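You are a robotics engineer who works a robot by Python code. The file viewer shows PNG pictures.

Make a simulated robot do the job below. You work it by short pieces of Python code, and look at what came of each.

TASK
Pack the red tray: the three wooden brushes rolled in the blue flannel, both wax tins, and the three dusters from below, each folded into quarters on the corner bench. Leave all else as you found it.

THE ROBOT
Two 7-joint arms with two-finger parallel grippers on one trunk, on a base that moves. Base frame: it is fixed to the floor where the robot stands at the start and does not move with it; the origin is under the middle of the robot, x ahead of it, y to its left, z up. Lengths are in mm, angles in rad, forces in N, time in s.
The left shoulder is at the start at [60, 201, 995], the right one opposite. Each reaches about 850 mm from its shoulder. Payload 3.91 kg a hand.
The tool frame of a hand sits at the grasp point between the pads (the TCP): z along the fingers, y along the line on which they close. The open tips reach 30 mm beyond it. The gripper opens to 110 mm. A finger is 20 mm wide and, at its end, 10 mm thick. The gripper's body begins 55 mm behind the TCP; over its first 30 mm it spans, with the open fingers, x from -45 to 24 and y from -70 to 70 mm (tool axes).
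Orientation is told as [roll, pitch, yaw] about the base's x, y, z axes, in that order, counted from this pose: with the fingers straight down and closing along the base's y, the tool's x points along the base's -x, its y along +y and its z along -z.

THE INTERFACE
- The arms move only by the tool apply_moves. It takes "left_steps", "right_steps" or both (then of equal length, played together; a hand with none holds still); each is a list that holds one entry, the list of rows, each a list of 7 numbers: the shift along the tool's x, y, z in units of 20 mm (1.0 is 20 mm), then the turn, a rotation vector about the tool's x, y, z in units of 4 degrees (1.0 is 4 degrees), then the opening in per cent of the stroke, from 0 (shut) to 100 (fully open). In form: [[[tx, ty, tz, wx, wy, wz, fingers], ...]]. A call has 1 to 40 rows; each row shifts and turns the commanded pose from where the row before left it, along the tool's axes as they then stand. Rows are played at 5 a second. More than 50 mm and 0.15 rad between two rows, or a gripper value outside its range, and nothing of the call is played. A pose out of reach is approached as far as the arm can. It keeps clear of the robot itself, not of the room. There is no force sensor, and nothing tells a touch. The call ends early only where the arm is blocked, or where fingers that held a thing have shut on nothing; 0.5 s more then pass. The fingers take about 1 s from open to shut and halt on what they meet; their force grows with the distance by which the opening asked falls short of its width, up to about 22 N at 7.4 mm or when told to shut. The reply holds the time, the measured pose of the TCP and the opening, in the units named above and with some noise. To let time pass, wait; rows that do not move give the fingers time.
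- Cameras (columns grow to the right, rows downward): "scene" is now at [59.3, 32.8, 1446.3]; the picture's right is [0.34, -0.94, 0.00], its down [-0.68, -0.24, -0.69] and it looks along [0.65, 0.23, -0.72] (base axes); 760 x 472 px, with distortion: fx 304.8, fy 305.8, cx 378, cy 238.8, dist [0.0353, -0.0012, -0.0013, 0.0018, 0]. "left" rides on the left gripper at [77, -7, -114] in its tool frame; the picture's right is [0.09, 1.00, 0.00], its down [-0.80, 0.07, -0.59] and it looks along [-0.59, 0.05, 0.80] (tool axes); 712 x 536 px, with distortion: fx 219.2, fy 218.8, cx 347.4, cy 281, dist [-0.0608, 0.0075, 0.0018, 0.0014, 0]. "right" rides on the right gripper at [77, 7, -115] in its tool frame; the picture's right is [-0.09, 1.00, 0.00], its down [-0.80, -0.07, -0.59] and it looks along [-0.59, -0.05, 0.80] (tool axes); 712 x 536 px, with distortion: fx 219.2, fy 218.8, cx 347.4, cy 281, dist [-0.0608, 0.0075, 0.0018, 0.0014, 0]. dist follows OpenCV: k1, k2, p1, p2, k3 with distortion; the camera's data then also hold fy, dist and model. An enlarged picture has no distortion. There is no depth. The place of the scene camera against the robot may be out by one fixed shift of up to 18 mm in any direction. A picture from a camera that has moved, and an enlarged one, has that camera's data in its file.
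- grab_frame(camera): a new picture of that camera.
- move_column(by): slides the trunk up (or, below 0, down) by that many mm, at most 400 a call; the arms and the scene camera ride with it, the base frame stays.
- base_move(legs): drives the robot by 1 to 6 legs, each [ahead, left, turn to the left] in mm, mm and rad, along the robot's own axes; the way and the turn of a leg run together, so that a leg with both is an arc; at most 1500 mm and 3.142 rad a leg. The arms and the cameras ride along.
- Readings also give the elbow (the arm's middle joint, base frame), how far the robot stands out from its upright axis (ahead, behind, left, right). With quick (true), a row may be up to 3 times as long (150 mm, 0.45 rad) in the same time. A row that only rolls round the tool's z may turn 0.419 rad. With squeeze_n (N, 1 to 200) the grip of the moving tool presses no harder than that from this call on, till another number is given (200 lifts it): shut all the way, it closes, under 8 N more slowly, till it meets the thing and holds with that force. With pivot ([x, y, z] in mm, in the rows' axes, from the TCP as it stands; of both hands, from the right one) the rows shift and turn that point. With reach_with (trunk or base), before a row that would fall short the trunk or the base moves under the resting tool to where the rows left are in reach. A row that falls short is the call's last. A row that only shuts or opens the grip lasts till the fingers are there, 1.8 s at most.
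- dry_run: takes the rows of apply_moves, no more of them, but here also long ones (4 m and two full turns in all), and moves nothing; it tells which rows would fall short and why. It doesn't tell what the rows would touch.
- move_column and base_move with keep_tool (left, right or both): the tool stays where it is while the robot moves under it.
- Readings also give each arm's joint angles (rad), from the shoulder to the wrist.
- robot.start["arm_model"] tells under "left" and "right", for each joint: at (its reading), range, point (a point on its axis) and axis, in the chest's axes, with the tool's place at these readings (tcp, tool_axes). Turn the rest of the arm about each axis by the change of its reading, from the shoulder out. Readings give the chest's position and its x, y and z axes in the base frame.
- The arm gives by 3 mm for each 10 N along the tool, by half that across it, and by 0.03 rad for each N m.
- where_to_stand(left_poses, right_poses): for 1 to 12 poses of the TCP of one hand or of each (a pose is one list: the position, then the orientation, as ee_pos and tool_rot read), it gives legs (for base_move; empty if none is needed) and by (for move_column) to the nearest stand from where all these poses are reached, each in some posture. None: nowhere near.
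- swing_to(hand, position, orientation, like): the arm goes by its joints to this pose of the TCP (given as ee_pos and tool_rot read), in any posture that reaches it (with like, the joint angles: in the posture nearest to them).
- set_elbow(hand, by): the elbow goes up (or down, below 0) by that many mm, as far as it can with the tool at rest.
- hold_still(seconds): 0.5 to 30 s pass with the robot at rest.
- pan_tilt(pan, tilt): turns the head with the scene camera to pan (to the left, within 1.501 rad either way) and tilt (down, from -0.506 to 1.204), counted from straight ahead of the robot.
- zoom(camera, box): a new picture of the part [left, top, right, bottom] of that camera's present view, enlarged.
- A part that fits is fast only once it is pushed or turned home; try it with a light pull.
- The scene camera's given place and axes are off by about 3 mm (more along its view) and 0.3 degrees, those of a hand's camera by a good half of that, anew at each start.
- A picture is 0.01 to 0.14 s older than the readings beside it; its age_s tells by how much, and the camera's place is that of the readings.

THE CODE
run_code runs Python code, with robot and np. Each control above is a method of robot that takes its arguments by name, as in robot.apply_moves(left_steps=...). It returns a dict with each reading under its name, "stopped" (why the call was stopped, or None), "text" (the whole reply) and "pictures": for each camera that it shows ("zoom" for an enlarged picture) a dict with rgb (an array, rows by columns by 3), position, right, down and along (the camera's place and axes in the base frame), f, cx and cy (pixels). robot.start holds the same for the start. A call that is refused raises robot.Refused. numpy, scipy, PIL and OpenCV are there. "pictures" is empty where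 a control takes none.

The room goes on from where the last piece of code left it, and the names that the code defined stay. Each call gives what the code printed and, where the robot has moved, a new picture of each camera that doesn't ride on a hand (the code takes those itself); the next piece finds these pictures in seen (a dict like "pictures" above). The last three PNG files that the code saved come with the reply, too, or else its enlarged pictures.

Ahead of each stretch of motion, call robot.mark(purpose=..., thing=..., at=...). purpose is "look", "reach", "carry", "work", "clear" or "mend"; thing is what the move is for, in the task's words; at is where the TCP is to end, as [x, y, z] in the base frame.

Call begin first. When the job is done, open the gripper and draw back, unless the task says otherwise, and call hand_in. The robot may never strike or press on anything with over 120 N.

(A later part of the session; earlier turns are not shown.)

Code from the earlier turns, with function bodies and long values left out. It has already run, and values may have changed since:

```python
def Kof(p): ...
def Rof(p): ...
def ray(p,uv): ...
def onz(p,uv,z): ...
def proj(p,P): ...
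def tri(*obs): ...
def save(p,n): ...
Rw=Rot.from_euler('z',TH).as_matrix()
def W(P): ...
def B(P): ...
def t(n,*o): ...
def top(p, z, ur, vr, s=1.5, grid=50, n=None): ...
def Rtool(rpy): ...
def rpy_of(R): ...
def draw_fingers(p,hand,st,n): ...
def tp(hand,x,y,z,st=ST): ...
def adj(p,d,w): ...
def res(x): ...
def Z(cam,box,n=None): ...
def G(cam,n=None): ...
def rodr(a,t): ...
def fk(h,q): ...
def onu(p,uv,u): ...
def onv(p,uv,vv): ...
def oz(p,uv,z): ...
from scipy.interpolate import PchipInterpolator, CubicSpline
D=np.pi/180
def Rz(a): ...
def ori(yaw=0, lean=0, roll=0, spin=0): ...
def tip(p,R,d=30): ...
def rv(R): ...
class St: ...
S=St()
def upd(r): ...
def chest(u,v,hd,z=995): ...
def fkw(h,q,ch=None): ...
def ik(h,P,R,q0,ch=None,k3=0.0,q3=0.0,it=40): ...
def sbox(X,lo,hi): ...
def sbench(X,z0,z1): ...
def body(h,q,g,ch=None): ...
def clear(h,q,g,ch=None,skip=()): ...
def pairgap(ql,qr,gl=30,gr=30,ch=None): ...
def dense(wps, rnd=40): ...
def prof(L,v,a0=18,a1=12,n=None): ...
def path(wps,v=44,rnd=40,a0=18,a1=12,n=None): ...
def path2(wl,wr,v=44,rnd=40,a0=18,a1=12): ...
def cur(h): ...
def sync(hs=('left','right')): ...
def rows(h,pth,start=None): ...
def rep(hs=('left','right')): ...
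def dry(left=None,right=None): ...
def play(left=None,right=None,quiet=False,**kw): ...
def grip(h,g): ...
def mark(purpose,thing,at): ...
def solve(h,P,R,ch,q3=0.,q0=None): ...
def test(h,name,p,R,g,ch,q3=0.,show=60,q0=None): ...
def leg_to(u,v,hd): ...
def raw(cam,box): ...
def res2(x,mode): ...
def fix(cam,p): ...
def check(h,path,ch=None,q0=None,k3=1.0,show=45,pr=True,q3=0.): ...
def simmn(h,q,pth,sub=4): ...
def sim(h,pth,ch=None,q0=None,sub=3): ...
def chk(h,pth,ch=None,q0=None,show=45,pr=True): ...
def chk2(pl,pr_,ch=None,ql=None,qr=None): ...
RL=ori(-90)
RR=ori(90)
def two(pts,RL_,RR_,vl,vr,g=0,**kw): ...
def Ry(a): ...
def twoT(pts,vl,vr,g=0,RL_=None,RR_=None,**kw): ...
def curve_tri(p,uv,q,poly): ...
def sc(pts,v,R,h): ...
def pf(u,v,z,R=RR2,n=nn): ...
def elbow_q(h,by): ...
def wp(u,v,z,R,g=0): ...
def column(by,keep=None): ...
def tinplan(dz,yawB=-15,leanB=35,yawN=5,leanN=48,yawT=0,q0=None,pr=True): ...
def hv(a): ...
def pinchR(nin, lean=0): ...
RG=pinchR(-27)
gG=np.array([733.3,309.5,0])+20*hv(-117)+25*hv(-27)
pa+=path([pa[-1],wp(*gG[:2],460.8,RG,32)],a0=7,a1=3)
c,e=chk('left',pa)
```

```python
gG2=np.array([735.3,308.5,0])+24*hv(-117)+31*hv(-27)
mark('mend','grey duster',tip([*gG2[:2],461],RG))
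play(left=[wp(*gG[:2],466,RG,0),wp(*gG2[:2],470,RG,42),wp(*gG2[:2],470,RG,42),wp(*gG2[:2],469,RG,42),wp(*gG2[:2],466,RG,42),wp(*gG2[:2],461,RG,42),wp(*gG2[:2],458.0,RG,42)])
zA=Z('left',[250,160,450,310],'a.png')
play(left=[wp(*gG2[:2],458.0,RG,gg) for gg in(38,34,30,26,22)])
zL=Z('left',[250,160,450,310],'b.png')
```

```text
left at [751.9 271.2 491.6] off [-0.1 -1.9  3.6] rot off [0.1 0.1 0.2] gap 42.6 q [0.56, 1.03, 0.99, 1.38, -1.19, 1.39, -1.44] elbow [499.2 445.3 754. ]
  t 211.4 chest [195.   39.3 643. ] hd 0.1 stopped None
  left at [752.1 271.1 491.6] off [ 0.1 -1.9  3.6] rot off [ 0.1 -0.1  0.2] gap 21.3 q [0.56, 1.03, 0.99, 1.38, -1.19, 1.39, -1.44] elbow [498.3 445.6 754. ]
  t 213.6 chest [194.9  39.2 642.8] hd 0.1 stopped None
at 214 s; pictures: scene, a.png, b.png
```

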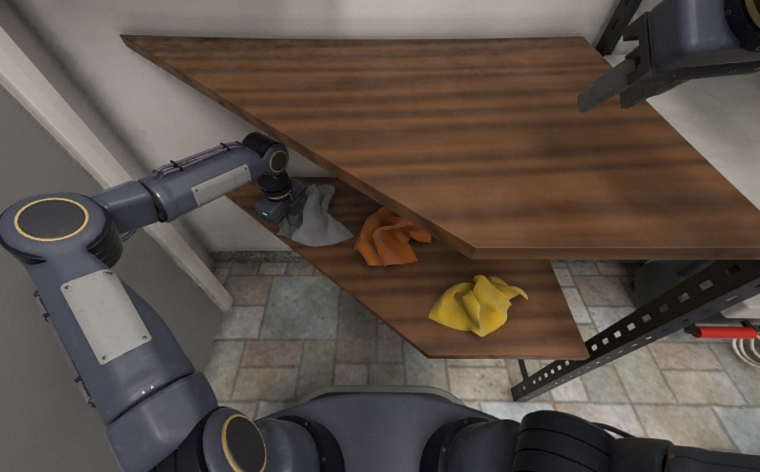

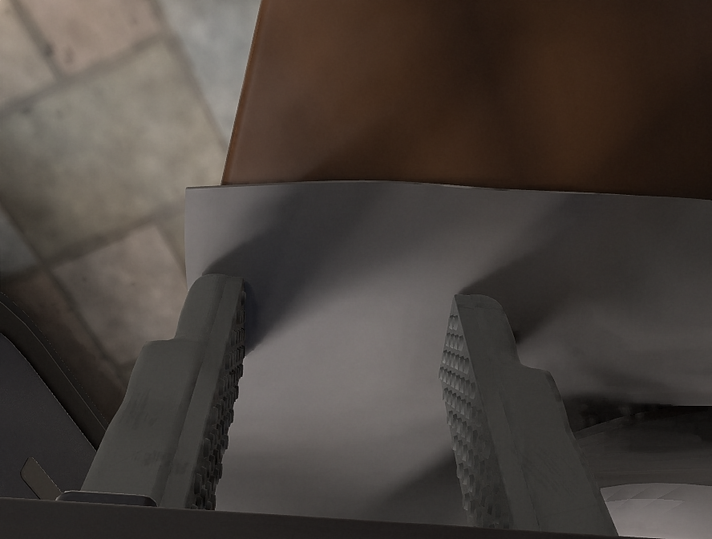

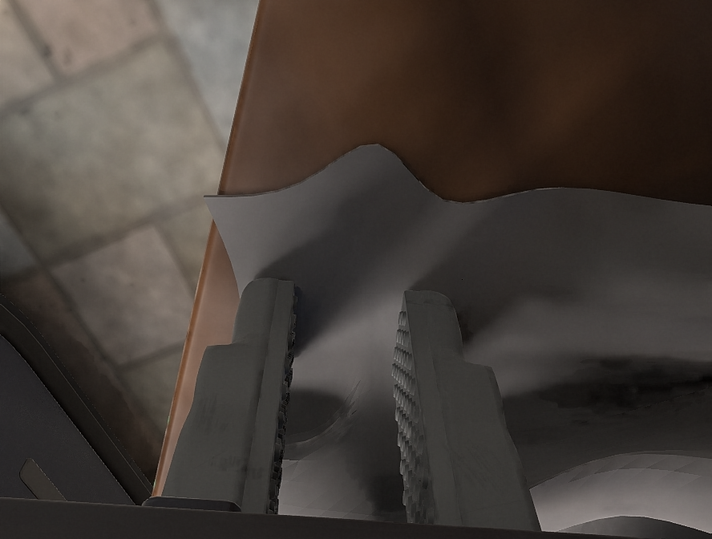

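```python
play(left=[wp(*gG2[:2],458.0,RG,gg) for gg in(18,14,10)]+[wp(*gG2[:2],459.5,RG,6),wp(*gG2[:2],461,RG,0),wp(*gG2[:2],461,RG,0)])
zL=Z('left',[250,160,450,310],'b.png')
```

```text
left at [752.3 271.5 491.9] off [ 0.2 -1.6  0.9] rot off [-0.3 -0.1  0.2] gap 2.3 q [0.57, 1.03, 1.01, 1.38, -1.2, 1.4, -1.43] elbow [498.  447.8 751. ]
  t 216.1 chest [195.3  39.4 642.5] hd 0.1 stopped None
at 216 s; pictures: scene, b.png
```

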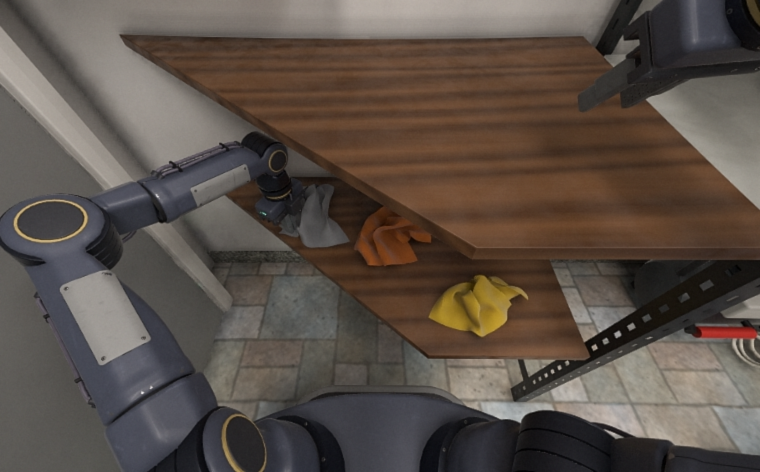

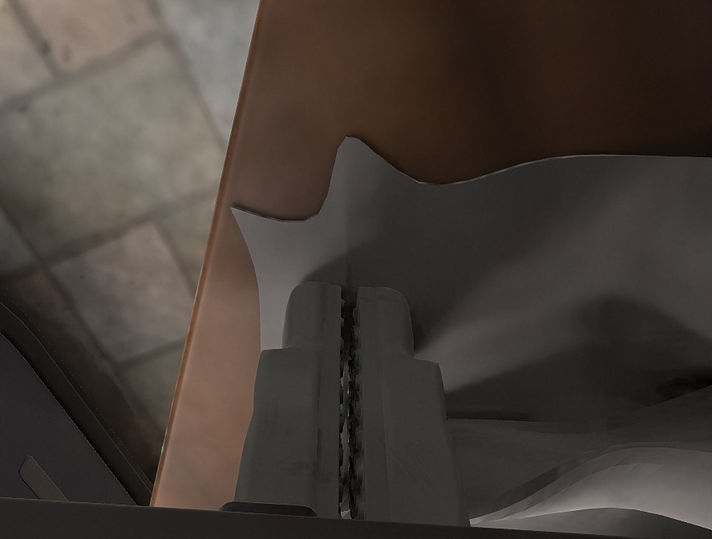

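```python
mark('carry','grey duster',[600,-20,1190])
RG2=pinchR(-15)
pa=path([cur('left'),wp(745,274,477,RG),wp(668,312,482,RG),wp(612,338,560,RG),wp(600,335,660,RG2)],rnd=30,v=30,a0=8,a1=12)
c,e=chk('left',pa);ok=c>15
for dz in(0,50,100,150,200,250,300,400):
    ch=(S.c+[0,0,dz],S.C);cl=clear('left',S.qs[-1],0,ch);ok&=min(cl.values())>20;print(dz,[(k,round(d)) for k,d in cl.items() if d<45])
if ok:
    play(left=pa)
    save(G('scene'),'a.png')
    column(400,'right')
    L1=G('left','b.png')
```

```text
left n 13 err 0 q [1.1, 0.4, 1.44, 1.66, -0.73, 1.57, -1.43] margin 0.44(j6) minq6 1.34 dq 0.10 elbow [313.1 457.6 894.6] 
    [('fing/low', 10, 0), ('fore/bench', 25, 1), ('wrist/bench', 31, 2)]
0 []
50 []
100 []
150 []
200 []
250 []
300 []
400 []
  left at [600.1 334.9 689.5] off [ 0.1 -0.1 -0.5] rot off [-0.2 -0.1 -0. ] gap 2.3 q [1.11, 0.4, 1.45, 1.66, -0.72, 1.57, -1.43] elbow [312.4 458.5 895. ]
  t 219.8 chest [195.   39.5 642.4] hd 0.1 stopped None
  left at [ 600.7  335.8 1088.7] off [ 0.7  0.8 -1.3] rot off [-0.2 -0.1 -0. ] gap 2.3 q [1.11, 0.4, 1.45, 1.67, -0.72, 1.57, -1.43] elbow [ 311.8  459.8 1294. ]
  right at [ 582.1 -207.   909.5] off [-0.4  0.4  0.2] rot off [ 0.2  0.  -0. ] gap 39.1 q [-0.78, 0.44, -1.15, 2.46, -1.0, -0.37, 0.64] elbow [ 356.6 -171.8 1365. ]
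  t 226.9 chest [ 195.7   39.9 1042.4] hd 0.1 stopped None
at 227 s; pictures: scene, a.png, b.png
```

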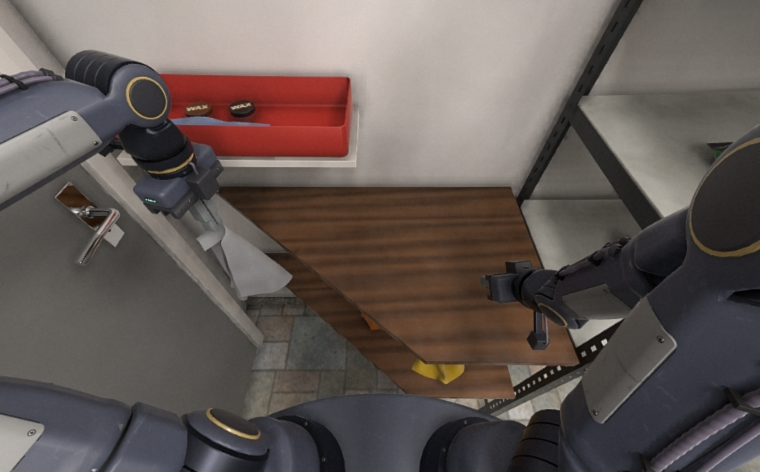

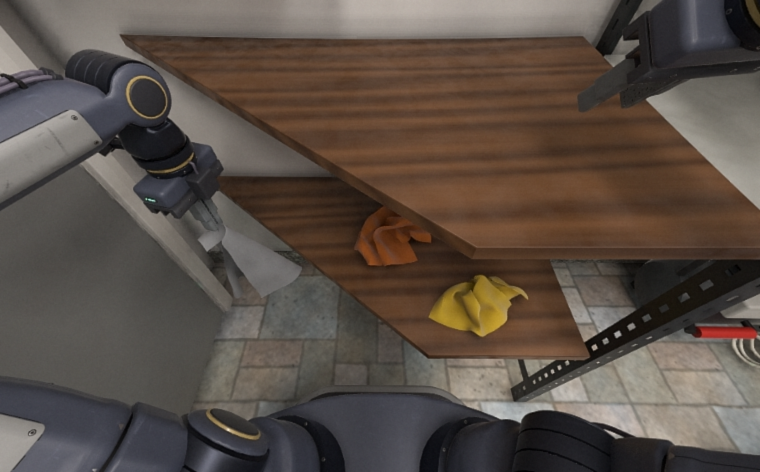

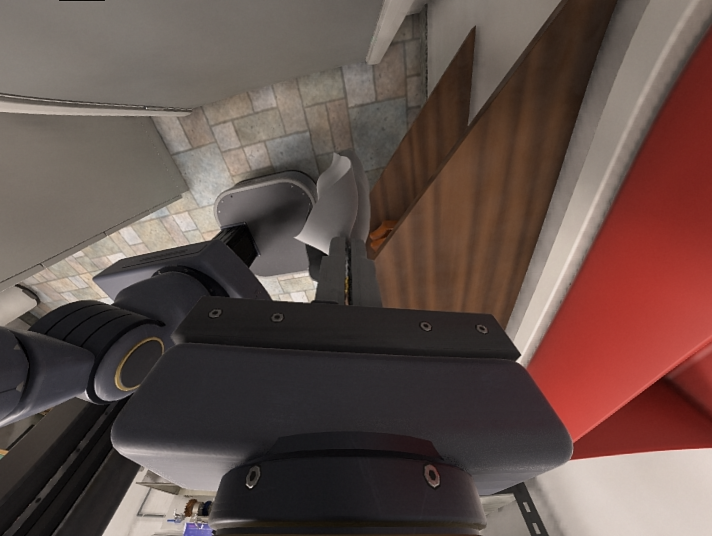

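```python
pa=path([cur('left'),wp(600,230,1125,pinchR(-5)),wp(620,40,1125,pinchR(0))],rnd=60,v=30,a0=8,a1=6)
c,e=chk2(pa,None)
if c>15 and e<3:
    play(left=pa)
    upd(robot.hold_still(seconds=0.6))
    zs=Z('scene',[320,130,560,330],'a.png');R1=G('right','b.png');zL=Z('left',[200,100,500,325],'c.png')
```

```text
left n 14 err 0 q [-0.09, 0.73, 1.09, 1.27, -0.79, 1.81, -0.49] margin 0.20(j6) minq6 1.58 dq 0.13 elbow [ 478.5  308.  1286.1] 
    []
right n 14 err 0 q [-0.78, 0.45, -1.15, 2.46, -0.99, -0.38, 0.64] margin 0.20(j4) minq6 0.38 dq 0.00 elbow [ 359.1 -169.4 1364.1] 
    []
   pair (184, 'body', 'fore', 13)
  left at [ 619.8   40.5 1154.4] off [-0.2  0.5 -0.6] rot off [-0.3  0.1 -0.2] gap 1.9 q [-0.09, 0.72, 1.09, 1.28, -0.78, 1.8, -0.49] elbow [ 476.3  310.4 1288. ]
  t 232.4 chest [ 196.1   39.2 1043.2] hd 0.1 stopped None
at 234 s; pictures: scene, a.png, b.png, c.png
```

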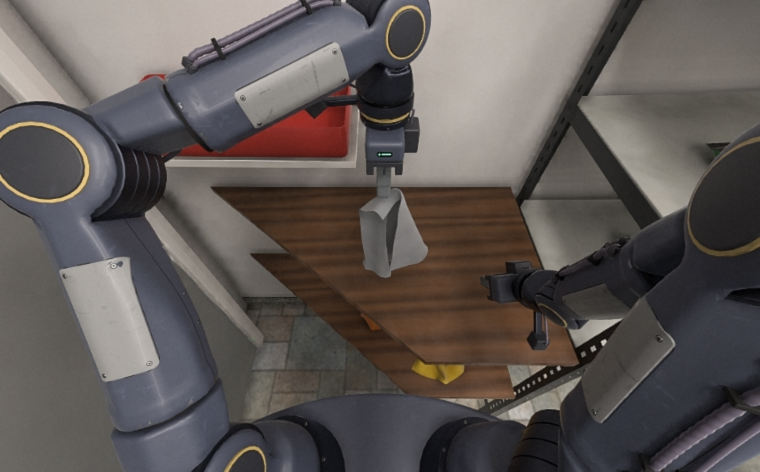

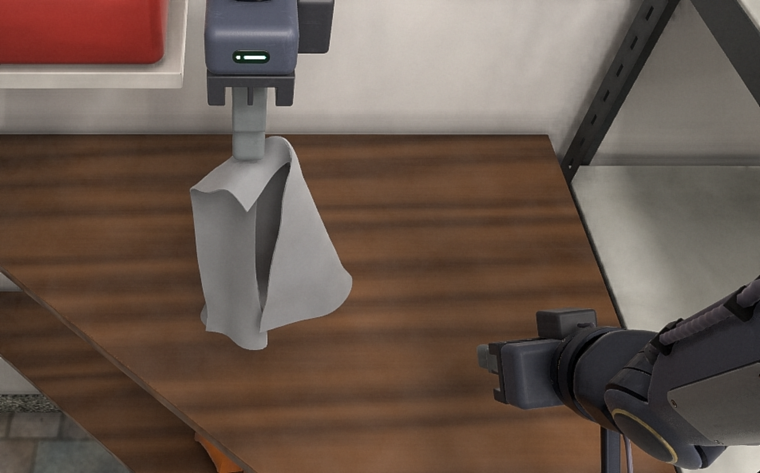

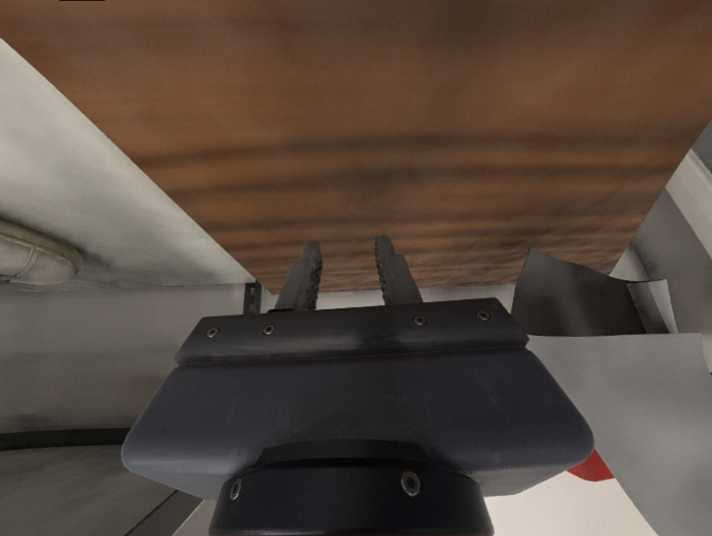

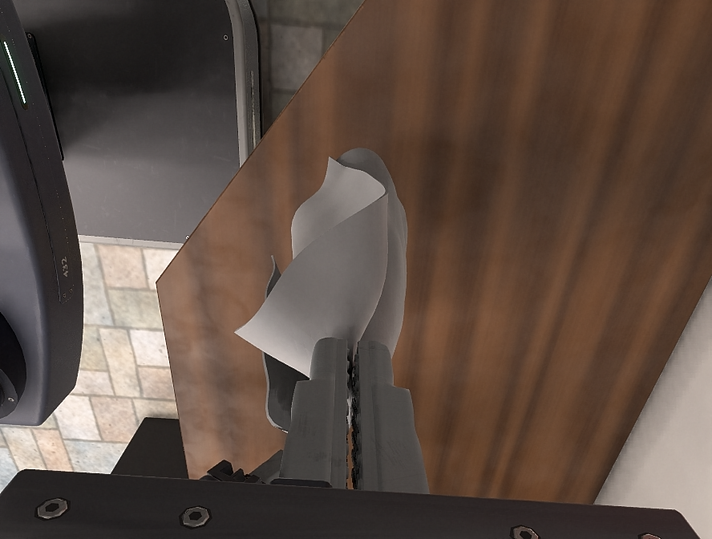

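```python
zs=Z('scene',[340,180,460,290],'a.png');zR=Z('right',[500,230,712,536],'b.png')
print(zs['rgb'].shape,zR['rgb'].shape)
```

```text
(473, 760, 3) (539, 712, 3)
at 234 s; pictures: a.png, b.png
```

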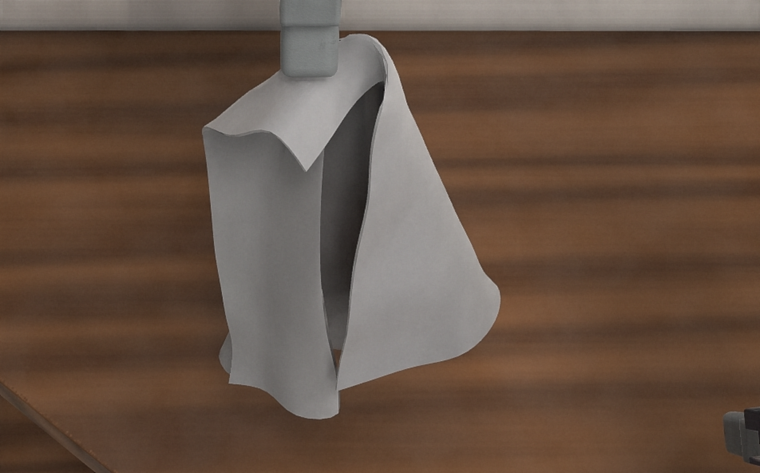

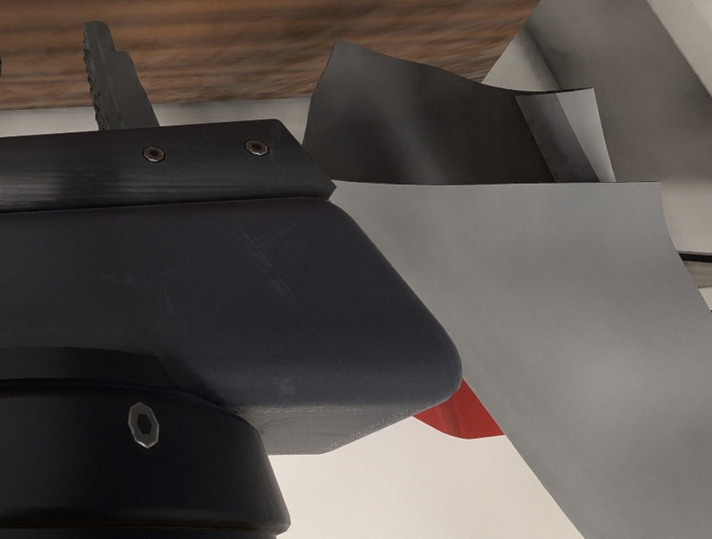

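```python
Bc=t('B',(zs,(338,390)),(zR,(661,182)),(zL,(273,256)))
t('A',(zs,(307,171)),(zL,(235,333)))
t('D',(zs,(229,383)),(zL,(329,156)))
t('C',(zs,(338,350)),(zR,(336,39)))
eh=[(338,390),(346,350),(352,280),(366,215),(374,135),(386,80)]
eb=[(338,390),(380,377),(420,365),(460,355),(485,335),(500,300)]
for uv in[(664,220),(680,260),(710,310)]: print('held edge',curve_tri(zR,uv,zs,eh))
for uv in[(620,181),(560,182),(500,184),(420,183),(350,181)]: print('side edge',curve_tri(zR,uv,zs,eb))
```

```text
B [571.1  25.1 963.3] [0.2 0.3 0.4]
A [ 577.    41.  1107.1] [0.2 0.2]
D [601.4  76.5 919.1] [0.1 0.1]
C [663.9  19.4 855.1] [0.9 0.9]
held edge (array([574. ,  23.4, 977. ]), np.float64(0.05832239829849807))
held edge (array([574.8,  22.3, 990.7]), np.float64(0.08865692285425981))
held edge (array([ 574.3,   22.1, 1006.6]), np.float64(0.1755668842695222))
side edge (array([574.9,  15.7, 962.3]), np.float64(0.09543392341336912))
side edge (array([581.2,   0.4, 961.3]), np.float64(0.06989704102606163))
side edge (array([587.5, -17.1, 960.8]), np.float64(0.10408069759058339))
side edge (array([599.2, -38.8, 958.6]), np.float64(0.04955596022690994))
side edge (array([619.8, -51.2, 955.8]), np.float64(0.04143946552309634))
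at 234 s; pictures: none, as the robot has not moved
```

```python
pl=path([cur('left'),wp(612,30,1125,ori(22))],v=40,a0=14,a1=10)
Bp=np.array([612+31,30-41,963.])
Rr=ori(45,82)
pr=path([cur('right'),wp(585,-190,905,ori(15,18),34),wp(570,-150,945,ori(50,45),30),wp(*(Bp-75*hv(45)+[0,0,22]),Rr,28)],rnd=60,v=40)
c,e=chk2(pl,pr);print(S.qs.round(2)[::2].tolist())
pr2=path([pr[-1],wp(*(Bp+18*hv(45)+[0,0,12]),Rr,28)],v=20);chk2([pl[-1]],pr2,ql=S.ql,qr=S.qr)
pl3,pr3=path2([pl[-1],wp(615,15,1120,ori(-40)),wp(620,-5,1100,RL)],[pr2[-1],wp(630,-100,1010,ori(75,50)),wp(620,-190,1135,RR)]);chk2(pl3,pr3,ql=S.ql,qr=S.qr)
```

```text
left n 19 err 0 q [-0.29, 0.59, 0.69, 1.28, -0.57, 1.68, 1.35] margin 0.21(j6) minq6 1.68 dq 0.11 elbow [ 435.2  284.8 1325.5] 
    []
right n 19 err 37 q [-0.56, 0.79, -1.1, 2.57, 2.04, 1.75, -2.98] margin 0.02(j7) minq6 0.18 dq 0.95 elbow [ 459.1 -125.8 1310.3] 
    []
   pair (66, 'cam', 'upper', 18)
[[-0.76, 0.36, -1.07, 2.43, -1.13, -0.23, 0.74], [0.15, 0.16, 0.06, 2.31, -0.67, 0.33, 0.19], [0.32, 0.11, 0.2, 2.32, -0.32, 0.33, -0.32], [0.62, 0.06, 0.4, 2.36, 0.39, 0.32, -1.27], [0.78, 0.05, 0.43, 2.38, 0.87, 0.46, -1.97], [0.85, 0.11, 0.45, 2.44, 1.3, 0.58, -2.5], [0.85, 0.25, 0.46, 2.52, 1.75, 0.74, -2.98], [-0.48, 0.65, -1.01, 2.57, 1.98, 1.57, -2.98], [-0.56, 0.79, -1.1, 2.57, 2.04, 1.75, -2.98], [-0.56, 0.79, -1.1, 2.57, 2.04, 1.75, -2.98]]
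left n 6 err 0 q [-0.29, 0.59, 0.69, 1.28, -0.57, 1.68, 1.35] margin 0.33(j6) minq6 1.68 dq 0.00 elbow [ 435.2  284.8 1325.5] 
    []
right n 6 err 0 q [-0.72, 0.88, -0.89, 2.39, 2.39, 1.54, -2.85] margin 0.05(j7) minq6 1.54 dq 0.07 elbow [ 451.1  -75.7 1304.6] 
    []
   pair (33, 'cam', 'upper', 5)
left n 17 err 0 q [-0.19, 0.82, 1.05, 1.25, -0.83, 1.76, -0.41] margin 0.25(j6) minq6 1.68 dq 0.12 elbow [ 497.1  275.5 1276. ] 
    []
right n 17 err 0 q [-1.16, 0.82, -1.83, 1.43, 0.52, 1.68, -2.12] margin 0.18(j7) minq6 1.34 dq 0.21 elbow [ 354.6  -29.3 1337.4] 
    []
   pair (45, 'cam', 'upper', 0)
at 234 s; pictures: none, as the robot has not moved
```

```python
for Bq,hd in((np.array([680,-20,963.]),45),(np.array([680,-20,963.]),30)):
    A0=Bq+[-31,41,162]
    pl=path([cur('left'),wp(*A0,ori(hd-23))],v=40,a0=14,a1=10)
    Rr=ori(hd,80)
    pr=path([cur('right'),wp(*(Bq-80*hv(hd)+[0,0,26]),Rr,28)],rnd=60,v=36)
    c,e=chk2(pl,pr)
    pr2=path([pr[-1],wp(*(Bq+18*hv(hd)+[0,0,12]),Rr,28)],v=20);chk2([pl[-1]],pr2,ql=S.ql,qr=S.qr);ql,qr=S.ql,S.qr
    for via in(ori(hd,40),ori(70,40),ori(20,35)):
        pl3,pr3=path2([pl[-1],wp(635,15,1110,ori(-40)),wp(620,-5,1080,RL)],[pr2[-1],wp(650,-120,1010,via),wp(620,-190,1115,RR)]);chk2(pl3,pr3,ql=ql,qr=qr)
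    print()
```

```text
left n 19 err 0 q [-0.32, 0.7, 0.67, 1.12, -0.62, 1.73, 1.29] margin 0.21(j6) minq6 1.73 dq 0.11 elbow [ 460.   264.3 1310.7] 
    []
right n 19 err 0 q [-0.42, 0.58, -0.9, 2.46, -1.16, -1.43, 0.2] margin 0.13(j4) minq6 0.44 dq 0.12 elbow [ 423.3 -189.2 1335.4] 
    []
   pair (147, 'fing', 'fing', 15)
left n 6 err 0 q [-0.32, 0.7, 0.67, 1.12, -0.62, 1.73, 1.29] margin 0.28(j6) minq6 1.73 dq 0.00 elbow [ 460.   264.3 1310.7] 
    []
right n 6 err 0 q [-0.55, 0.75, -0.72, 2.27, -0.85, -1.31, 0.27] margin 0.22(j4) minq6 1.31 dq 0.06 elbow [ 452.8 -134.5 1316.1] 
    []
   pair (91, 'cam', 'fore', 5)
left n 17 err 0 q [-0.16, 0.83, 1.04, 1.3, -0.84, 1.71, -0.4] margin 0.28(j6) minq6 1.71 dq 0.12 elbow [ 500.4  279.8 1271.7] 
    []
right n 17 err 0 q [-1.2, 0.63, -1.6, 1.49, -2.84, -1.53, 1.22] margin 0.02(j5) minq6 0.62 dq 0.34 elbow [ 327.1  -83.5 1363.8] 
    []
   pair (62, 'body', 'body', 11)
left n 17 err 0 q [-0.16, 0.83, 1.04, 1.3, -0.84, 1.71, -0.4] margin 0.28(j6) minq6 1.71 dq 0.12 elbow [ 500.4  279.8 1271.7] 
    []
right n 17 err 0 q [-1.2, 0.63, -1.6, 1.49, -2.84, -1.53, 1.22] margin 0.02(j5) minq6 0.99 dq 0.21 elbow [ 327.1  -83.5 1363.8] 
    []
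   pair (70, 'fore', 'fore', 16)
left n 19 err 0 q [-0.16, 0.83, 1.04, 1.3, -0.84, 1.71, -0.4] margin 0.28(j6) minq6 1.71 dq 0.10 elbow [ 500.4  279.8 1271.7] 
    []
right n 19 err 0 q [-1.2, 0.63, -1.6, 1.49, -2.84, -1.53, 1.22] margin 0.02(j5) minq6 0.19 dq 0.96 elbow [ 327.1  -83.5 1363.8] 
    []
   pair (43, 'body', 'body', 11)

left n 16 err 0 q [-0.3, 0.71, 0.72, 1.12, -0.65, 1.74, 1.05] margin 0.21(j6) minq6 1.74 dq 0.11 elbow [ 464.6  267.  1306.8] 
    []
right n 16 err 22 q [-0.73, 0.7, -0.94, 2.63, -0.61, -1.52, 0.16] margin 0.02(j4) minq6 0.45 dq 0.14 elbow [ 417.5 -115.1 1335.9] 
    []
   pair (121, 'cam', 'upper', 15)
left n 6 err 0 q [-0.3, 0.71, 0.72, 1.12, -0.65, 1.74, 1.05] margin 0.27(j6) minq6 1.74 dq 0.00 elbow [ 464.6  267.  1306.8] 
    []
right n 6 err 0 q [-0.79, 0.84, -0.79, 2.38, -0.39, -1.31, 0.26] margin 0.03(j4) minq6 1.31 dq 0.05 elbow [ 432.4  -72.4 1316.5] 
    []
   pair (77, 'cam', 'fore', 5)
left n 17 err 0 q [-0.16, 0.83, 1.04, 1.3, -0.84, 1.71, -0.4] margin 0.27(j6) minq6 1.71 dq 0.10 elbow [ 500.4  279.8 1271.7] 
    []
right n 17 err 0 q [-1.2, 0.63, -1.6, 1.49, -2.84, -1.53, 1.22] margin 0.02(j5) minq6 0.20 dq 0.84 elbow [ 327.1  -83.5 1363.8] 
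    []
   pair (52, 'body', 'body', 10)
left n 15 err 0 q [-0.16, 0.83, 1.04, 1.3, -0.84, 1.71, -0.4] margin 0.27(j6) minq6 1.71 dq 0.12 elbow [ 500.4  279.8 1271.7] 
    []
right n 15 err 0 q [-1.2, 0.63, -1.6, 1.49, -2.84, -1.53, 1.22] margin 0.02(j5) minq6 0.90 dq 0.31 elbow [ 327.1  -83.5 1363.8] 
    []
   pair (70, 'fore', 'fore', 14)
left n 18 err 0 q [-0.16, 0.83, 1.04, 1.3, -0.84, 1.71, -0.4] margin 0.27(j6) minq6 1.71 dq 0.09 elbow [ 500.4  279.8 1271.7] 
    []
right n 18 err 0 q [-0.04, 0.19, 0.21, 1.49, -0.38, 1.55, -1.3] margin 0.26(j4) minq6 0.02 dq 0.67 elbow [ 319.8 -274.8 1355.6] 
    []
   pair (40, 'body', 'body', 10)
at 234 s; pictures: none, as the robot has not moved
```

```python
for Bq,hd,ln in((np.array([655,20,963.]),85,72),(np.array([655,40,963.]),75,72)):
    sp=hd+68;off=Rz(sp*D)@np.array([-49,-15,-162.]);A0=Bq-off
    pl=path([cur('left'),wp(*A0,ori(-90+sp/2)),wp(*A0,ori(-90+sp))],v=44,a0=14,a1=10)
    Rr=ori(hd,ln);dz=Rr[:,2]
    pr=path([cur('right'),wp(600,-190,905,ori(25,15),34),wp(620,-120,950,ori(hd-10,40),30),wp(*(Bq-65*dz+[0,0,14]),Rr,28)],rnd=60,v=40)
    c,e=chk2(pl,pr)
    pr2=path([pr[-1],wp(*(Bq+18*dz+[0,0,14]),Rr,28)],v=20);chk2([pl[-1]],pr2,ql=S.ql,qr=S.qr);ql,qr=S.ql,S.qr
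    pl3,pr3=path2([pl[-1],wp(615,25,1115,ori(-20)),wp(620,-5,1080,RL)],[pr2[-1],wp(650,-110,1010,ori(88,40)),wp(620,-190,1115,RR)]);chk2(pl3,pr3,ql=ql,qr=qr)
    print()
```

```text
left n 23 err 0 q [-0.38, 0.55, 0.55, 1.3, -0.49, 1.64, 2.03] margin 0.21(j6) minq6 1.64 dq 0.13 elbow [ 417.9  277.9 1336.9] 
    []
right n 23 err 0 q [-0.22, 0.61, -0.59, 1.86, -1.91, -1.42, 0.65] margin 0.23(j4) minq6 0.14 dq 0.86 elbow [ 445.8 -217.5 1317. ] 
    []
   pair (122, 'cam', 'fore', 21)
left n 5 err 0 q [-0.38, 0.55, 0.55, 1.3, -0.49, 1.64, 2.03] margin 0.36(j6) minq6 1.64 dq 0.00 elbow [ 417.9  277.9 1336.9] 
    []
right n 5 err 0 q [-0.32, 0.72, -0.5, 1.89, -1.74, -1.27, 0.61] margin 0.62(j6) minq6 1.27 dq 0.04 elbow [ 467.2 -183.6 1305.8] 
    []
   pair (76, 'cam', 'fore', 4)
left n 22 err 0 q [-0.17, 0.83, 1.04, 1.3, -0.84, 1.71, -0.4] margin 0.30(j6) minq6 1.65 dq 0.13 elbow [ 500.3  279.8 1271.9] 
    []
right n 22 err 0 q [-1.2, 0.63, -1.6, 1.49, -2.84, -1.53, 1.22] margin 0.02(j5) minq6 1.24 dq 0.13 elbow [ 327.1  -83.5 1363.8] 
    []
   pair (70, 'fore', 'fore', 21)

left n 21 err 0 q [-0.28, 0.5, 0.6, 1.35, -0.5, 1.64, 1.81] margin 0.21(j6) minq6 1.64 dq 0.13 elbow [ 410.7  299.1 1337.3] 
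    []
right n 21 err 0 q [-0.32, 0.53, -0.61, 2.06, -1.73, -1.24, 0.59] margin 0.23(j4) minq6 0.16 dq 0.88 elbow [ 418.5 -212.9 1335. ] 
    []
   pair (130, 'fing', 'fing', 18)
left n 5 err 0 q [-0.28, 0.5, 0.6, 1.35, -0.5, 1.64, 1.81] margin 0.36(j6) minq6 1.64 dq 0.00 elbow [ 410.7  299.1 1337.3] 
    []
right n 5 err 0 q [-0.4, 0.69, -0.5, 2.02, -1.51, -1.13, 0.52] margin 0.59(j4) minq6 1.13 dq 0.05 elbow [ 452.4 -173.4 1317.7] 
    []
   pair (95, 'fing', 'body', 4)
left n 21 err 0 q [-0.16, 0.83, 1.05, 1.3, -0.84, 1.71, -0.39] margin 0.29(j6) minq6 1.65 dq 0.12 elbow [ 501.4  280.1 1270.6] 
    []
right n 21 err 0 q [-1.2, 0.63, -1.6, 1.49, -2.84, -1.53, 1.22] margin 0.02(j5) minq6 1.11 dq 0.16 elbow [ 327.1  -83.5 1363.8] 
    []
   pair (70, 'fore', 'fore', 20)
at 234 s; pictures: none, as the robot has not moved
```

```python
def chkq(h,q0,q1,g,other=None,n=20,ch=None):
    worst={};pg=(1e9,);tips=[]
    for i,s in enumerate(np.linspace(0,1,n)):
        q=q0+(q1-q0)*s;P,R,_,_=fkw(h,q,ch);tips.append(P+30*R[:,2])
        for k,d in clear(h,q,g,ch).items():
            if k not in worst or d<worst[k][0]:worst[k]=(d,i)
        if other is not None: pg=min(pg,(pairgap(other,q,ch=ch) if h=='right' else pairgap(q,other,ch=ch))+(i,))
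    print('swing',[(k[0]+'/'+k[1],round(d),i) for k,(d,i) in sorted(worst.items(),key=lambda a:a[1][0]) if d<50],pg);print(np.array(tips)[::3].round().tolist())
Bq,hd,ln=np.array([655,20,963.]),85,72
sp=hd+68;off=Rz(sp*D)@np.array([-49,-15,-162.]);A0=Bq-off;print(A0)
pl=path([cur('left'),wp(*A0,ori(-90+sp/2)),wp(*A0,ori(-90+sp))],v=44,a0=14,a1=10);chk('left',pl);ql=S.qs[-1]
Rr=ori(hd,ln);dz=Rr[:,2];pre=wp(*(Bq-75*dz+[0,0,14]),Rr,28)
for q3 in(-.5,-.8):
    qr,e=solve('right',pre[0],pre[1],None,q3,np.array([-.2,.6,-.5,1.86,1.2,1.4,-2.4]));print(qr.round(2).tolist(),e)
    chkq('right',S.q['right'],qr,39,ql)
    pr2=path([pre,wp(*(Bq+18*dz+[0,0,14]),Rr,28)],v=20);chk2([pl[-1]],pr2,ql=ql,qr=qr)
    pl3,pr3=path2([pl[-1],wp(615,25,1115,ori(-20)),wp(620,-5,1080,RL)],[pr2[-1],wp(650,-110,1010,ori(88,40)),wp(620,-190,1115,RR)]);chk2(pl3,pr3,ql=S.ql,qr=S.qr)
```

```text
[ 604.5   28.9 1125. ]
left n 23 err 0 q [-0.38, 0.55, 0.55, 1.3, -0.49, 1.64, 2.03] margin 0.21(j6) minq6 1.64 dq 0.13 elbow [ 417.9  277.9 1336.9] 
    []
[-0.13, 0.58, -0.5, 1.85, 1.18, 1.39, -2.46] 3.6349197056146266e-13
swing [('fing/bench', 18, 11), ('body/rack', 40, 6), ('fore/rack', 49, 19)] (125, 'cam', 'fore', 11)
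[[598.0, -206.0, 886.0], [599.0, -264.0, 870.0], [577.0, -282.0, 852.0], [557.0, -254.0, 840.0], [556.0, -190.0, 848.0], [583.0, -116.0, 889.0], [631.0, -60.0, 967.0]]
left n 6 err 0 q [-0.38, 0.55, 0.55, 1.3, -0.49, 1.64, 2.03] margin 0.36(j6) minq6 1.64 dq 0.00 elbow [ 417.9  277.9 1336.9] 
    []
right n 6 err 0 q [-0.25, 0.7, -0.4, 1.89, 1.36, 1.21, -2.53] margin 0.48(j7) minq6 1.21 dq 0.03 elbow [ 466.1 -201.5 1304.6] 
    []
   pair (88, 'cam', 'fore', 5)
left n 22 err 0 q [-0.17, 0.83, 1.04, 1.3, -0.84, 1.71, -0.4] margin 0.30(j6) minq6 1.65 dq 0.13 elbow [ 500.3  279.8 1271.9] 
    []
right n 22 err 0 q [-0.94, 0.27, -0.91, 1.49, -0.14, 1.49, -1.52] margin 0.50(j7) minq6 1.19 dq 0.08 elbow [ 309.3 -206.4 1374.1] 
    []
   pair (75, 'body', 'body', 15)
[-0.34, 0.67, -0.8, 1.85, 1.3, 1.55, -2.52] 4.883381739212289e-13
swing [('fing/bench', 22, 11), ('body/rack', 31, 6), ('fore/rack', 49, 19)] (100, 'cam', 'fore', 17)
[[598.0, -206.0, 886.0], [593.0, -275.0, 871.0], [563.0, -296.0, 855.0], [538.0, -265.0, 845.0], [540.0, -196.0, 853.0], [574.0, -118.0, 893.0], [630.0, -61.0, 969.0]]
left n 6 err 0 q [-0.38, 0.55, 0.55, 1.3, -0.49, 1.64, 2.03] margin 0.36(j6) minq6 1.64 dq 0.00 elbow [ 417.9  277.9 1336.9] 
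    []
right n 6 err 0 q [-0.46, 0.78, -0.69, 1.89, 1.48, 1.39, -2.55] margin 0.45(j7) minq6 1.39 dq 0.04 elbow [ 469.5 -145.3 1304.1] 
    []
   pair (49, 'cam', 'fore', 5)
left n 22 err 0 q [-0.17, 0.83, 1.04, 1.3, -0.84, 1.71, -0.4] margin 0.30(j6) minq6 1.65 dq 0.13 elbow [ 500.3  279.8 1271.9] 
    []
right n 22 err 0 q [-1.2, 0.55, -1.51, 1.49, 0.22, 1.51, -1.84] margin 0.47(j7) minq6 1.35 dq 0.08 elbow [ 320.1 -106.4 1370.1] 
    []
   pair (52, 'cam', 'fore', 0)
at 234 s; pictures: none, as the robot has not moved
```

```python
def jpath(h,qw,g,ch=None,v=44,a0=16,a1=12):
    qw=np.array(qw);s=np.r_[0,np.cumsum(np.linalg.norm(np.diff(qw,axis=0),axis=1))];f=PchipInterpolator(s,qw)
    ss=np.linspace(0,s[-1],400);F=[fkw(h,f(x),ch)[:2] for x in ss]
    L=np.r_[0,np.cumsum([max(np.linalg.norm(a[0]-b[0]),np.linalg.norm(rv(a[1].T@b[1]))*320) for a,b in zip(F[:-1],F[1:])])]
    return [(*fkw(h,f(np.interp(x*L[-1],L,ss)),ch)[:2],g) for x in prof(L[-1],v,a0,a1)]
qr,e=solve('right',pre[0],pre[1],None,-.4,np.array([-.2,.6,-.5,1.86,1.2,1.4,-2.4]))
w1=wp(590,-200,925,ori(15,8),30)
qb,e=solve('right',w1[0],w1[1],None,-.7,np.array([-.5,.4,-.7,2.1,-.5,.6,0.]));print(qb.round(2).tolist(),e)
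pr=jpath('right',[S.q['right'],qb,qr],28);pr[-1]=pre
c,e=chk2(pl,pr);print(S.qs.round(2)[::2].tolist());print([(p[0]+30*p[1][:,2]).round().tolist() for p in pr[::3]])
```

```text
[-0.6, 0.26, -0.7, 2.09, -0.21, 0.7, -0.2] 4.199416576027663e-13
left n 23 err 0 q [-0.38, 0.55, 0.55, 1.3, -0.49, 1.64, 2.03] margin 0.21(j6) minq6 1.64 dq 0.13 elbow [ 417.9  277.9 1336.9] 
    []
right n 23 err 0 q [0.4, 0.53, 0.19, 1.85, 0.92, 1.12, -2.3] margin 0.22(j4) minq6 0.13 dq 0.47 elbow [ 414.6 -325.5 1293.2] 
    [('upper/rack', -1, 21), ('fore/rack', 3, 21)]
   pair (100, 'body', 'body', 12)
[[-0.8, 0.44, -1.16, 2.43, -1.0, -0.31, 0.66], [-0.48, 0.26, -0.64, 2.27, -1.0, 0.26, 0.63], [-0.3, 0.22, -0.37, 2.13, -0.52, 0.63, 0.13], [-0.21, 0.22, -0.25, 2.06, -0.23, 0.81, -0.23], [-0.13, 0.24, -0.17, 2.0, -0.01, 0.94, -0.53], [-0.06, 0.27, -0.1, 1.96, 0.18, 1.04, -0.82], [0.02, 0.3, -0.03, 1.92, 0.35, 1.11, -1.1], [0.11, 0.35, 0.03, 1.89, 0.51, 1.16, -1.39], [0.2, 0.4, 0.09, 1.87, 0.66, 1.18, -1.69], [0.31, 0.47, 0.15, 1.86, 0.81, 1.16, -2.02], [0.38, 0.52, 0.19, 1.85, 0.9, 1.13, -2.25], [0.4, 0.53, 0.19, 1.85, 0.92, 1.12, -2.3]]
[[605.0, -215.0, 888.0], [611.0, -234.0, 912.0], [582.0, -180.0, 930.0], [569.0, -125.0, 953.0], [570.0, -80.0, 979.0], [588.0, -51.0, 1002.0], [623.0, -43.0, 1009.0], [649.0, -51.0, 1000.0]]
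at 234 s; pictures: none, as the robot has not moved
```

```python
pr=jpath('right',[S.q['right'],qb],28);pr[-1]=w1
c,e=chk2(pl,pr);chkq('right',S.qr,qr,28,S.ql)
def swing(h,w,like):
    r=upd(robot.swing_to(hand=h,position=[float(a) for a in B(w[0])],orientation=[float(a) for a in rpy_of(Rw@w[1])],like=[float(a) for a in like]))
    S.cP[h],S.cR[h]=w[0].copy(),w[1].copy();rep([h])
    if r['stopped']: print(r['text']);sync([h]);raise RuntimeError('stopped')
if c>20 and S.qr[5]>0:
    mark('reach','grey duster (second corner)',tip(Bq+18*dz,Rr))
    play(left=pl,right=pr)
    zs=Z('scene',[320,160,480,300],'a.png');zL=Z('left',[200,100,500,325],'c.png');R1=G('right','b.png')
```

```text
left n 23 err 0 q [-0.38, 0.55, 0.55, 1.3, -0.49, 1.64, 2.03] margin 0.21(j6) minq6 1.64 dq 0.13 elbow [ 417.9  277.9 1336.9] 
    []
right n 23 err 0 q [-0.23, 0.21, -0.27, 2.09, -0.38, 0.73, -0.04] margin 0.21(j4) minq6 0.07 dq 0.37 elbow [ 325.8 -261.3 1358.9] 
    []
   pair (117, 'cam', 'fore', 22)
swing [('fore/rack', 49, 19)] (117, 'cam', 'fore', 0)
[[590.0, -200.0, 925.0], [571.0, -177.0, 915.0], [560.0, -148.0, 915.0], [561.0, -115.0, 924.0], [574.0, -86.0, 941.0], [600.0, -63.0, 964.0], [635.0, -52.0, 991.0]]
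  left at [ 604.7   28.3 1155.3] off [ 0.2 -0.6  0.3] rot off [ 0.1  0.2 -0.1] gap 1.9 q [-0.39, 0.55, 0.53, 1.3, -0.48, 1.65, 2.02] elbow [ 416.2  277.1 1338. ]
  right at [ 585.8 -201.6  955.5] off [-0.2 -0.5  0.8] rot off [ 0.3 -0.   0.1] gap 31.2 q [-0.21, 0.21, -0.26, 2.09, -0.38, 0.73, -0.06] elbow [ 322.6 -261.7 1359. ]
  t 238.7 chest [ 196.    38.9 1043.4] hd 0.1 stopped None
at 240 s; pictures: scene, a.png, c.png, b.png
```

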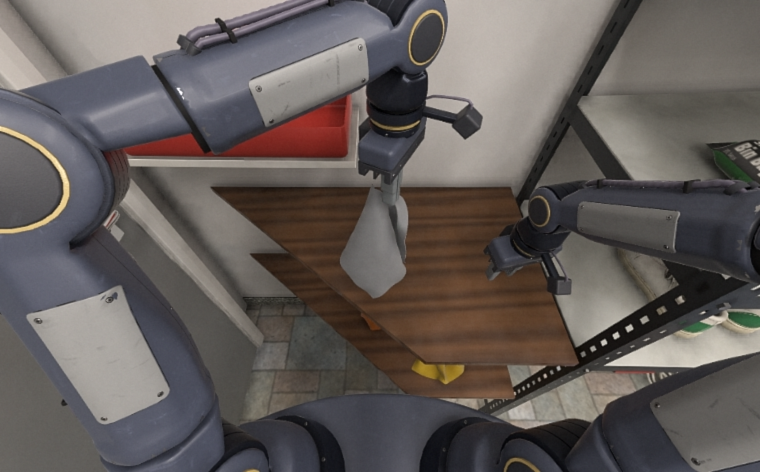

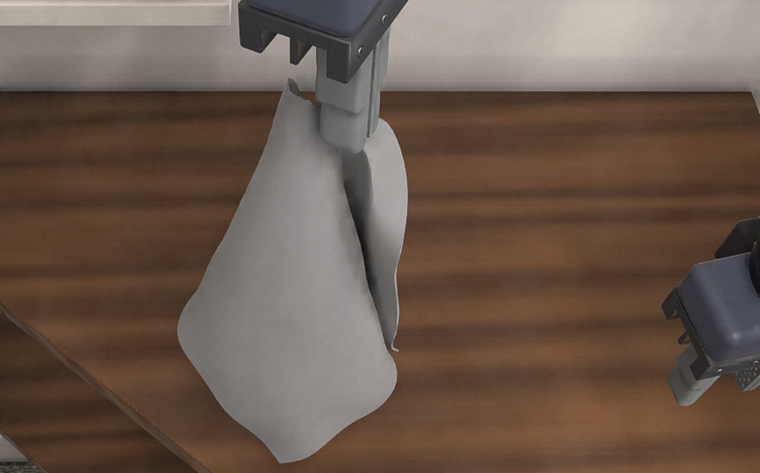

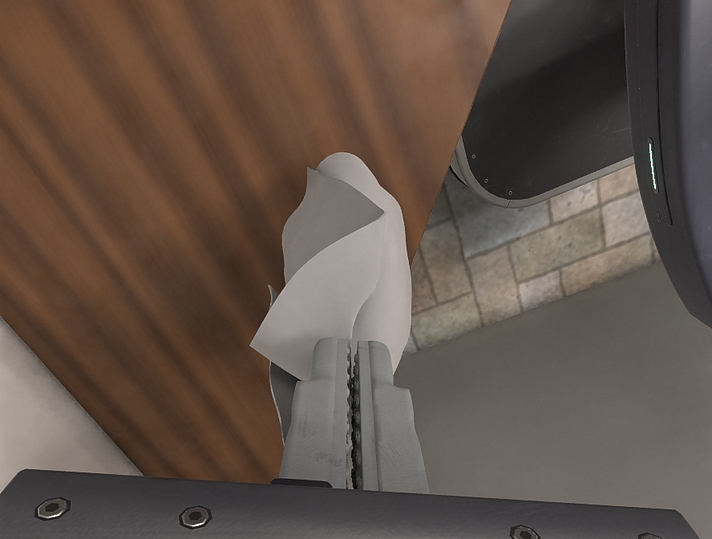

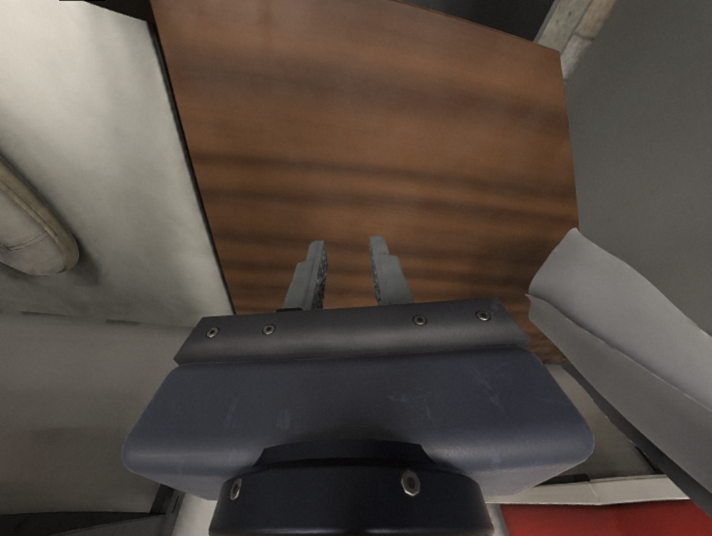

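```python
swing('right',pre,qr)
zL=Z('left',[200,100,500,325],'c.png');zR=Z('right',[200,130,500,355],'b.png')
```

```text
right at [ 646.5  -79.9 1009.4] off [ 0.2 -0.4 -0. ] rot off [0.1 0.3 0. ] gap 31.2 q [-0.02, 0.55, -0.35, 1.86, 1.12, 1.33, -2.43] elbow [ 430.8 -257.5 1315. ]
  t 243.5 chest [ 196.3   38.9 1043.2] hd 0.1 stopped None
at 244 s; pictures: scene, c.png, b.png
```

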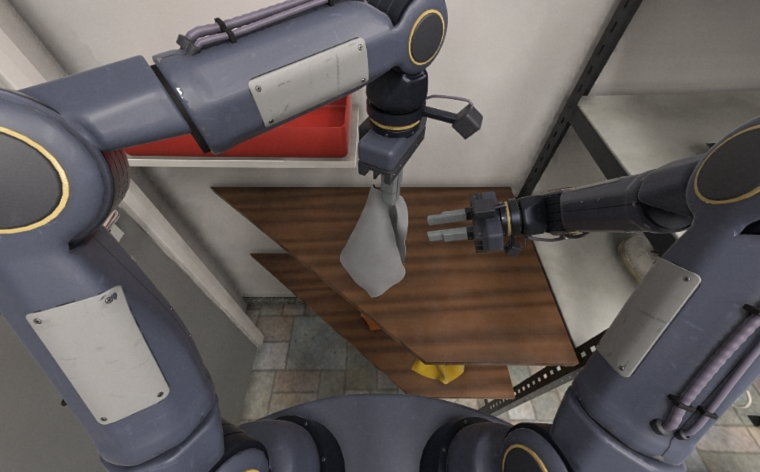

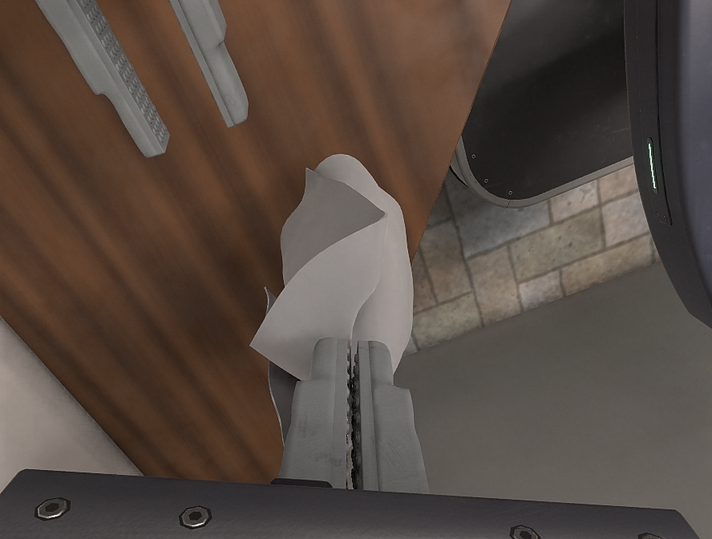

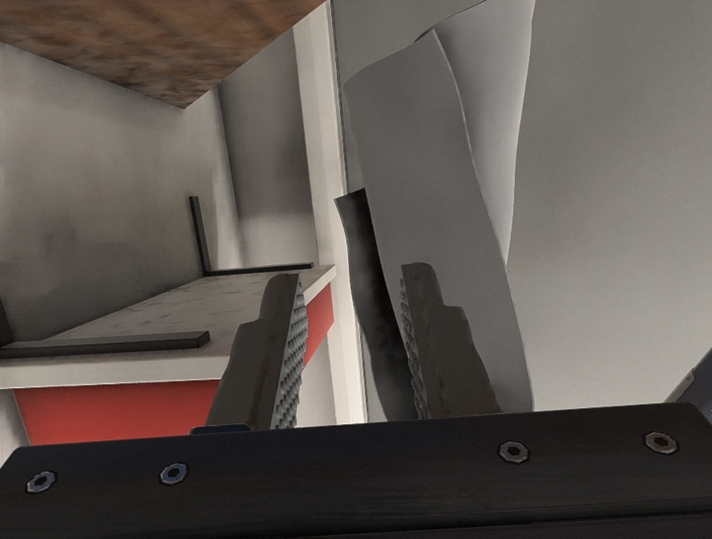

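```python
Bc=t('B',(zR,(335,197)),(zL,(265,286)))
zB=Bc[2]
print('flap from left cam',[oz(zL,uv,zB) for uv in[(266,300),(266,315),(268,360),(270,390),(277,420),(284,440)]])
print('flute from left cam (z 920, 975)',[oz(zL,uv,z) for z in(920,975) for uv in[(307,168),(290,210),(281,245),(283,275)]])
o,v=ray(zR,(371,215));o=W(o);v=W(v);print('flute ray',o,[o+v*(vv-o[1])/v[1] for vv in(-10,0,10,20)])
o,v=ray(zR,(342,222));o=W(o);v=W(v);print('edge ray',[o+v*(vv-o[1])/v[1] for vv in(20,25)])
t('flute bottom',(zR,(343,90)),(zL,(281,245)));t('D',(zR,(433,28)),(zL,(307,168)))
```

```text
B [664.   35.  968.7] [0.4 0.4]
flap from left cam [array([668.2,  43.3, 968.7]), array([673. ,  52.3, 968.7]), array([687.3,  81.9, 968.7]), array([697.5, 103.9, 968.7]), array([705. , 129.4, 968.7]), array([708.8, 148.4, 968.7])]
flute from left cam (z 920, 975) [array([617.8,  -9.7, 920. ]), array([639. ,   8.4, 920. ]), array([654.8,  26.3, 920. ]), array([663.1,  45.5, 920. ]), array([611.2, -15. , 975. ]), array([629. ,   0.3, 975. ]), array([642.3,  15.4, 975. ]), array([649.3,  31.5, 975. ])]
flute ray [ 627.4 -211.5  970.8] [array([643.4, -10. , 977. ]), array([644.2,   0. , 977.3]), array([645. ,  10. , 977.6]), array([645.7,  20. , 977.9])]
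edge ray [array([659.3,  20. , 979.8]), array([660.,  25., 980.])]
flute bottom [654.   25.2 925.4] [0.3 0.3]
D [617.6  -9.4 916.6] [0.6 0.6]
at 244 s; pictures: none, as the robot has not moved
```

```python
Rr=ori(88,72);dz=Rr[:,2];tg=np.array([671.5,55,978.])
pr=path([cur('right'),wp(*(tg-62*dz),Rr,28),wp(*tg,Rr,28)],v=20,a0=10,a1=6,rnd=20)
c,e=chk2(None,pr)
if c>15:
    play(right=pr)
    zL=Z('left',[200,100,500,325],'c.png');zR=Z('right',[240,150,460,315],'b.png')
```

```text
left n 8 err 0 q [-0.39, 0.54, 0.53, 1.31, -0.48, 1.64, 2.02] margin 0.37(j6) minq6 1.64 dq 0.00 elbow [ 416.3  276.8 1338.1] 
    []
right n 8 err 0 q [-0.17, 0.72, -0.23, 1.79, 1.26, 1.15, -2.43] margin 0.57(j7) minq6 1.15 dq 0.04 elbow [ 475.2 -215.8 1294.6] 
    []
   pair (82, 'fing', 'body', 7)
  right at [670.2  27.1 986.8] off [-0.3  0.6 -0.5] rot off [ 0.2 -0.  -0.1] gap 28.1 q [-0.17, 0.71, -0.23, 1.79, 1.27, 1.15, -2.44] elbow [ 472.8 -214.8 1296. ]
  t 245.7 chest [ 196.5   39.1 1043.2] hd 0.1 stopped None
at 246 s; pictures: scene, c.png, b.png
```

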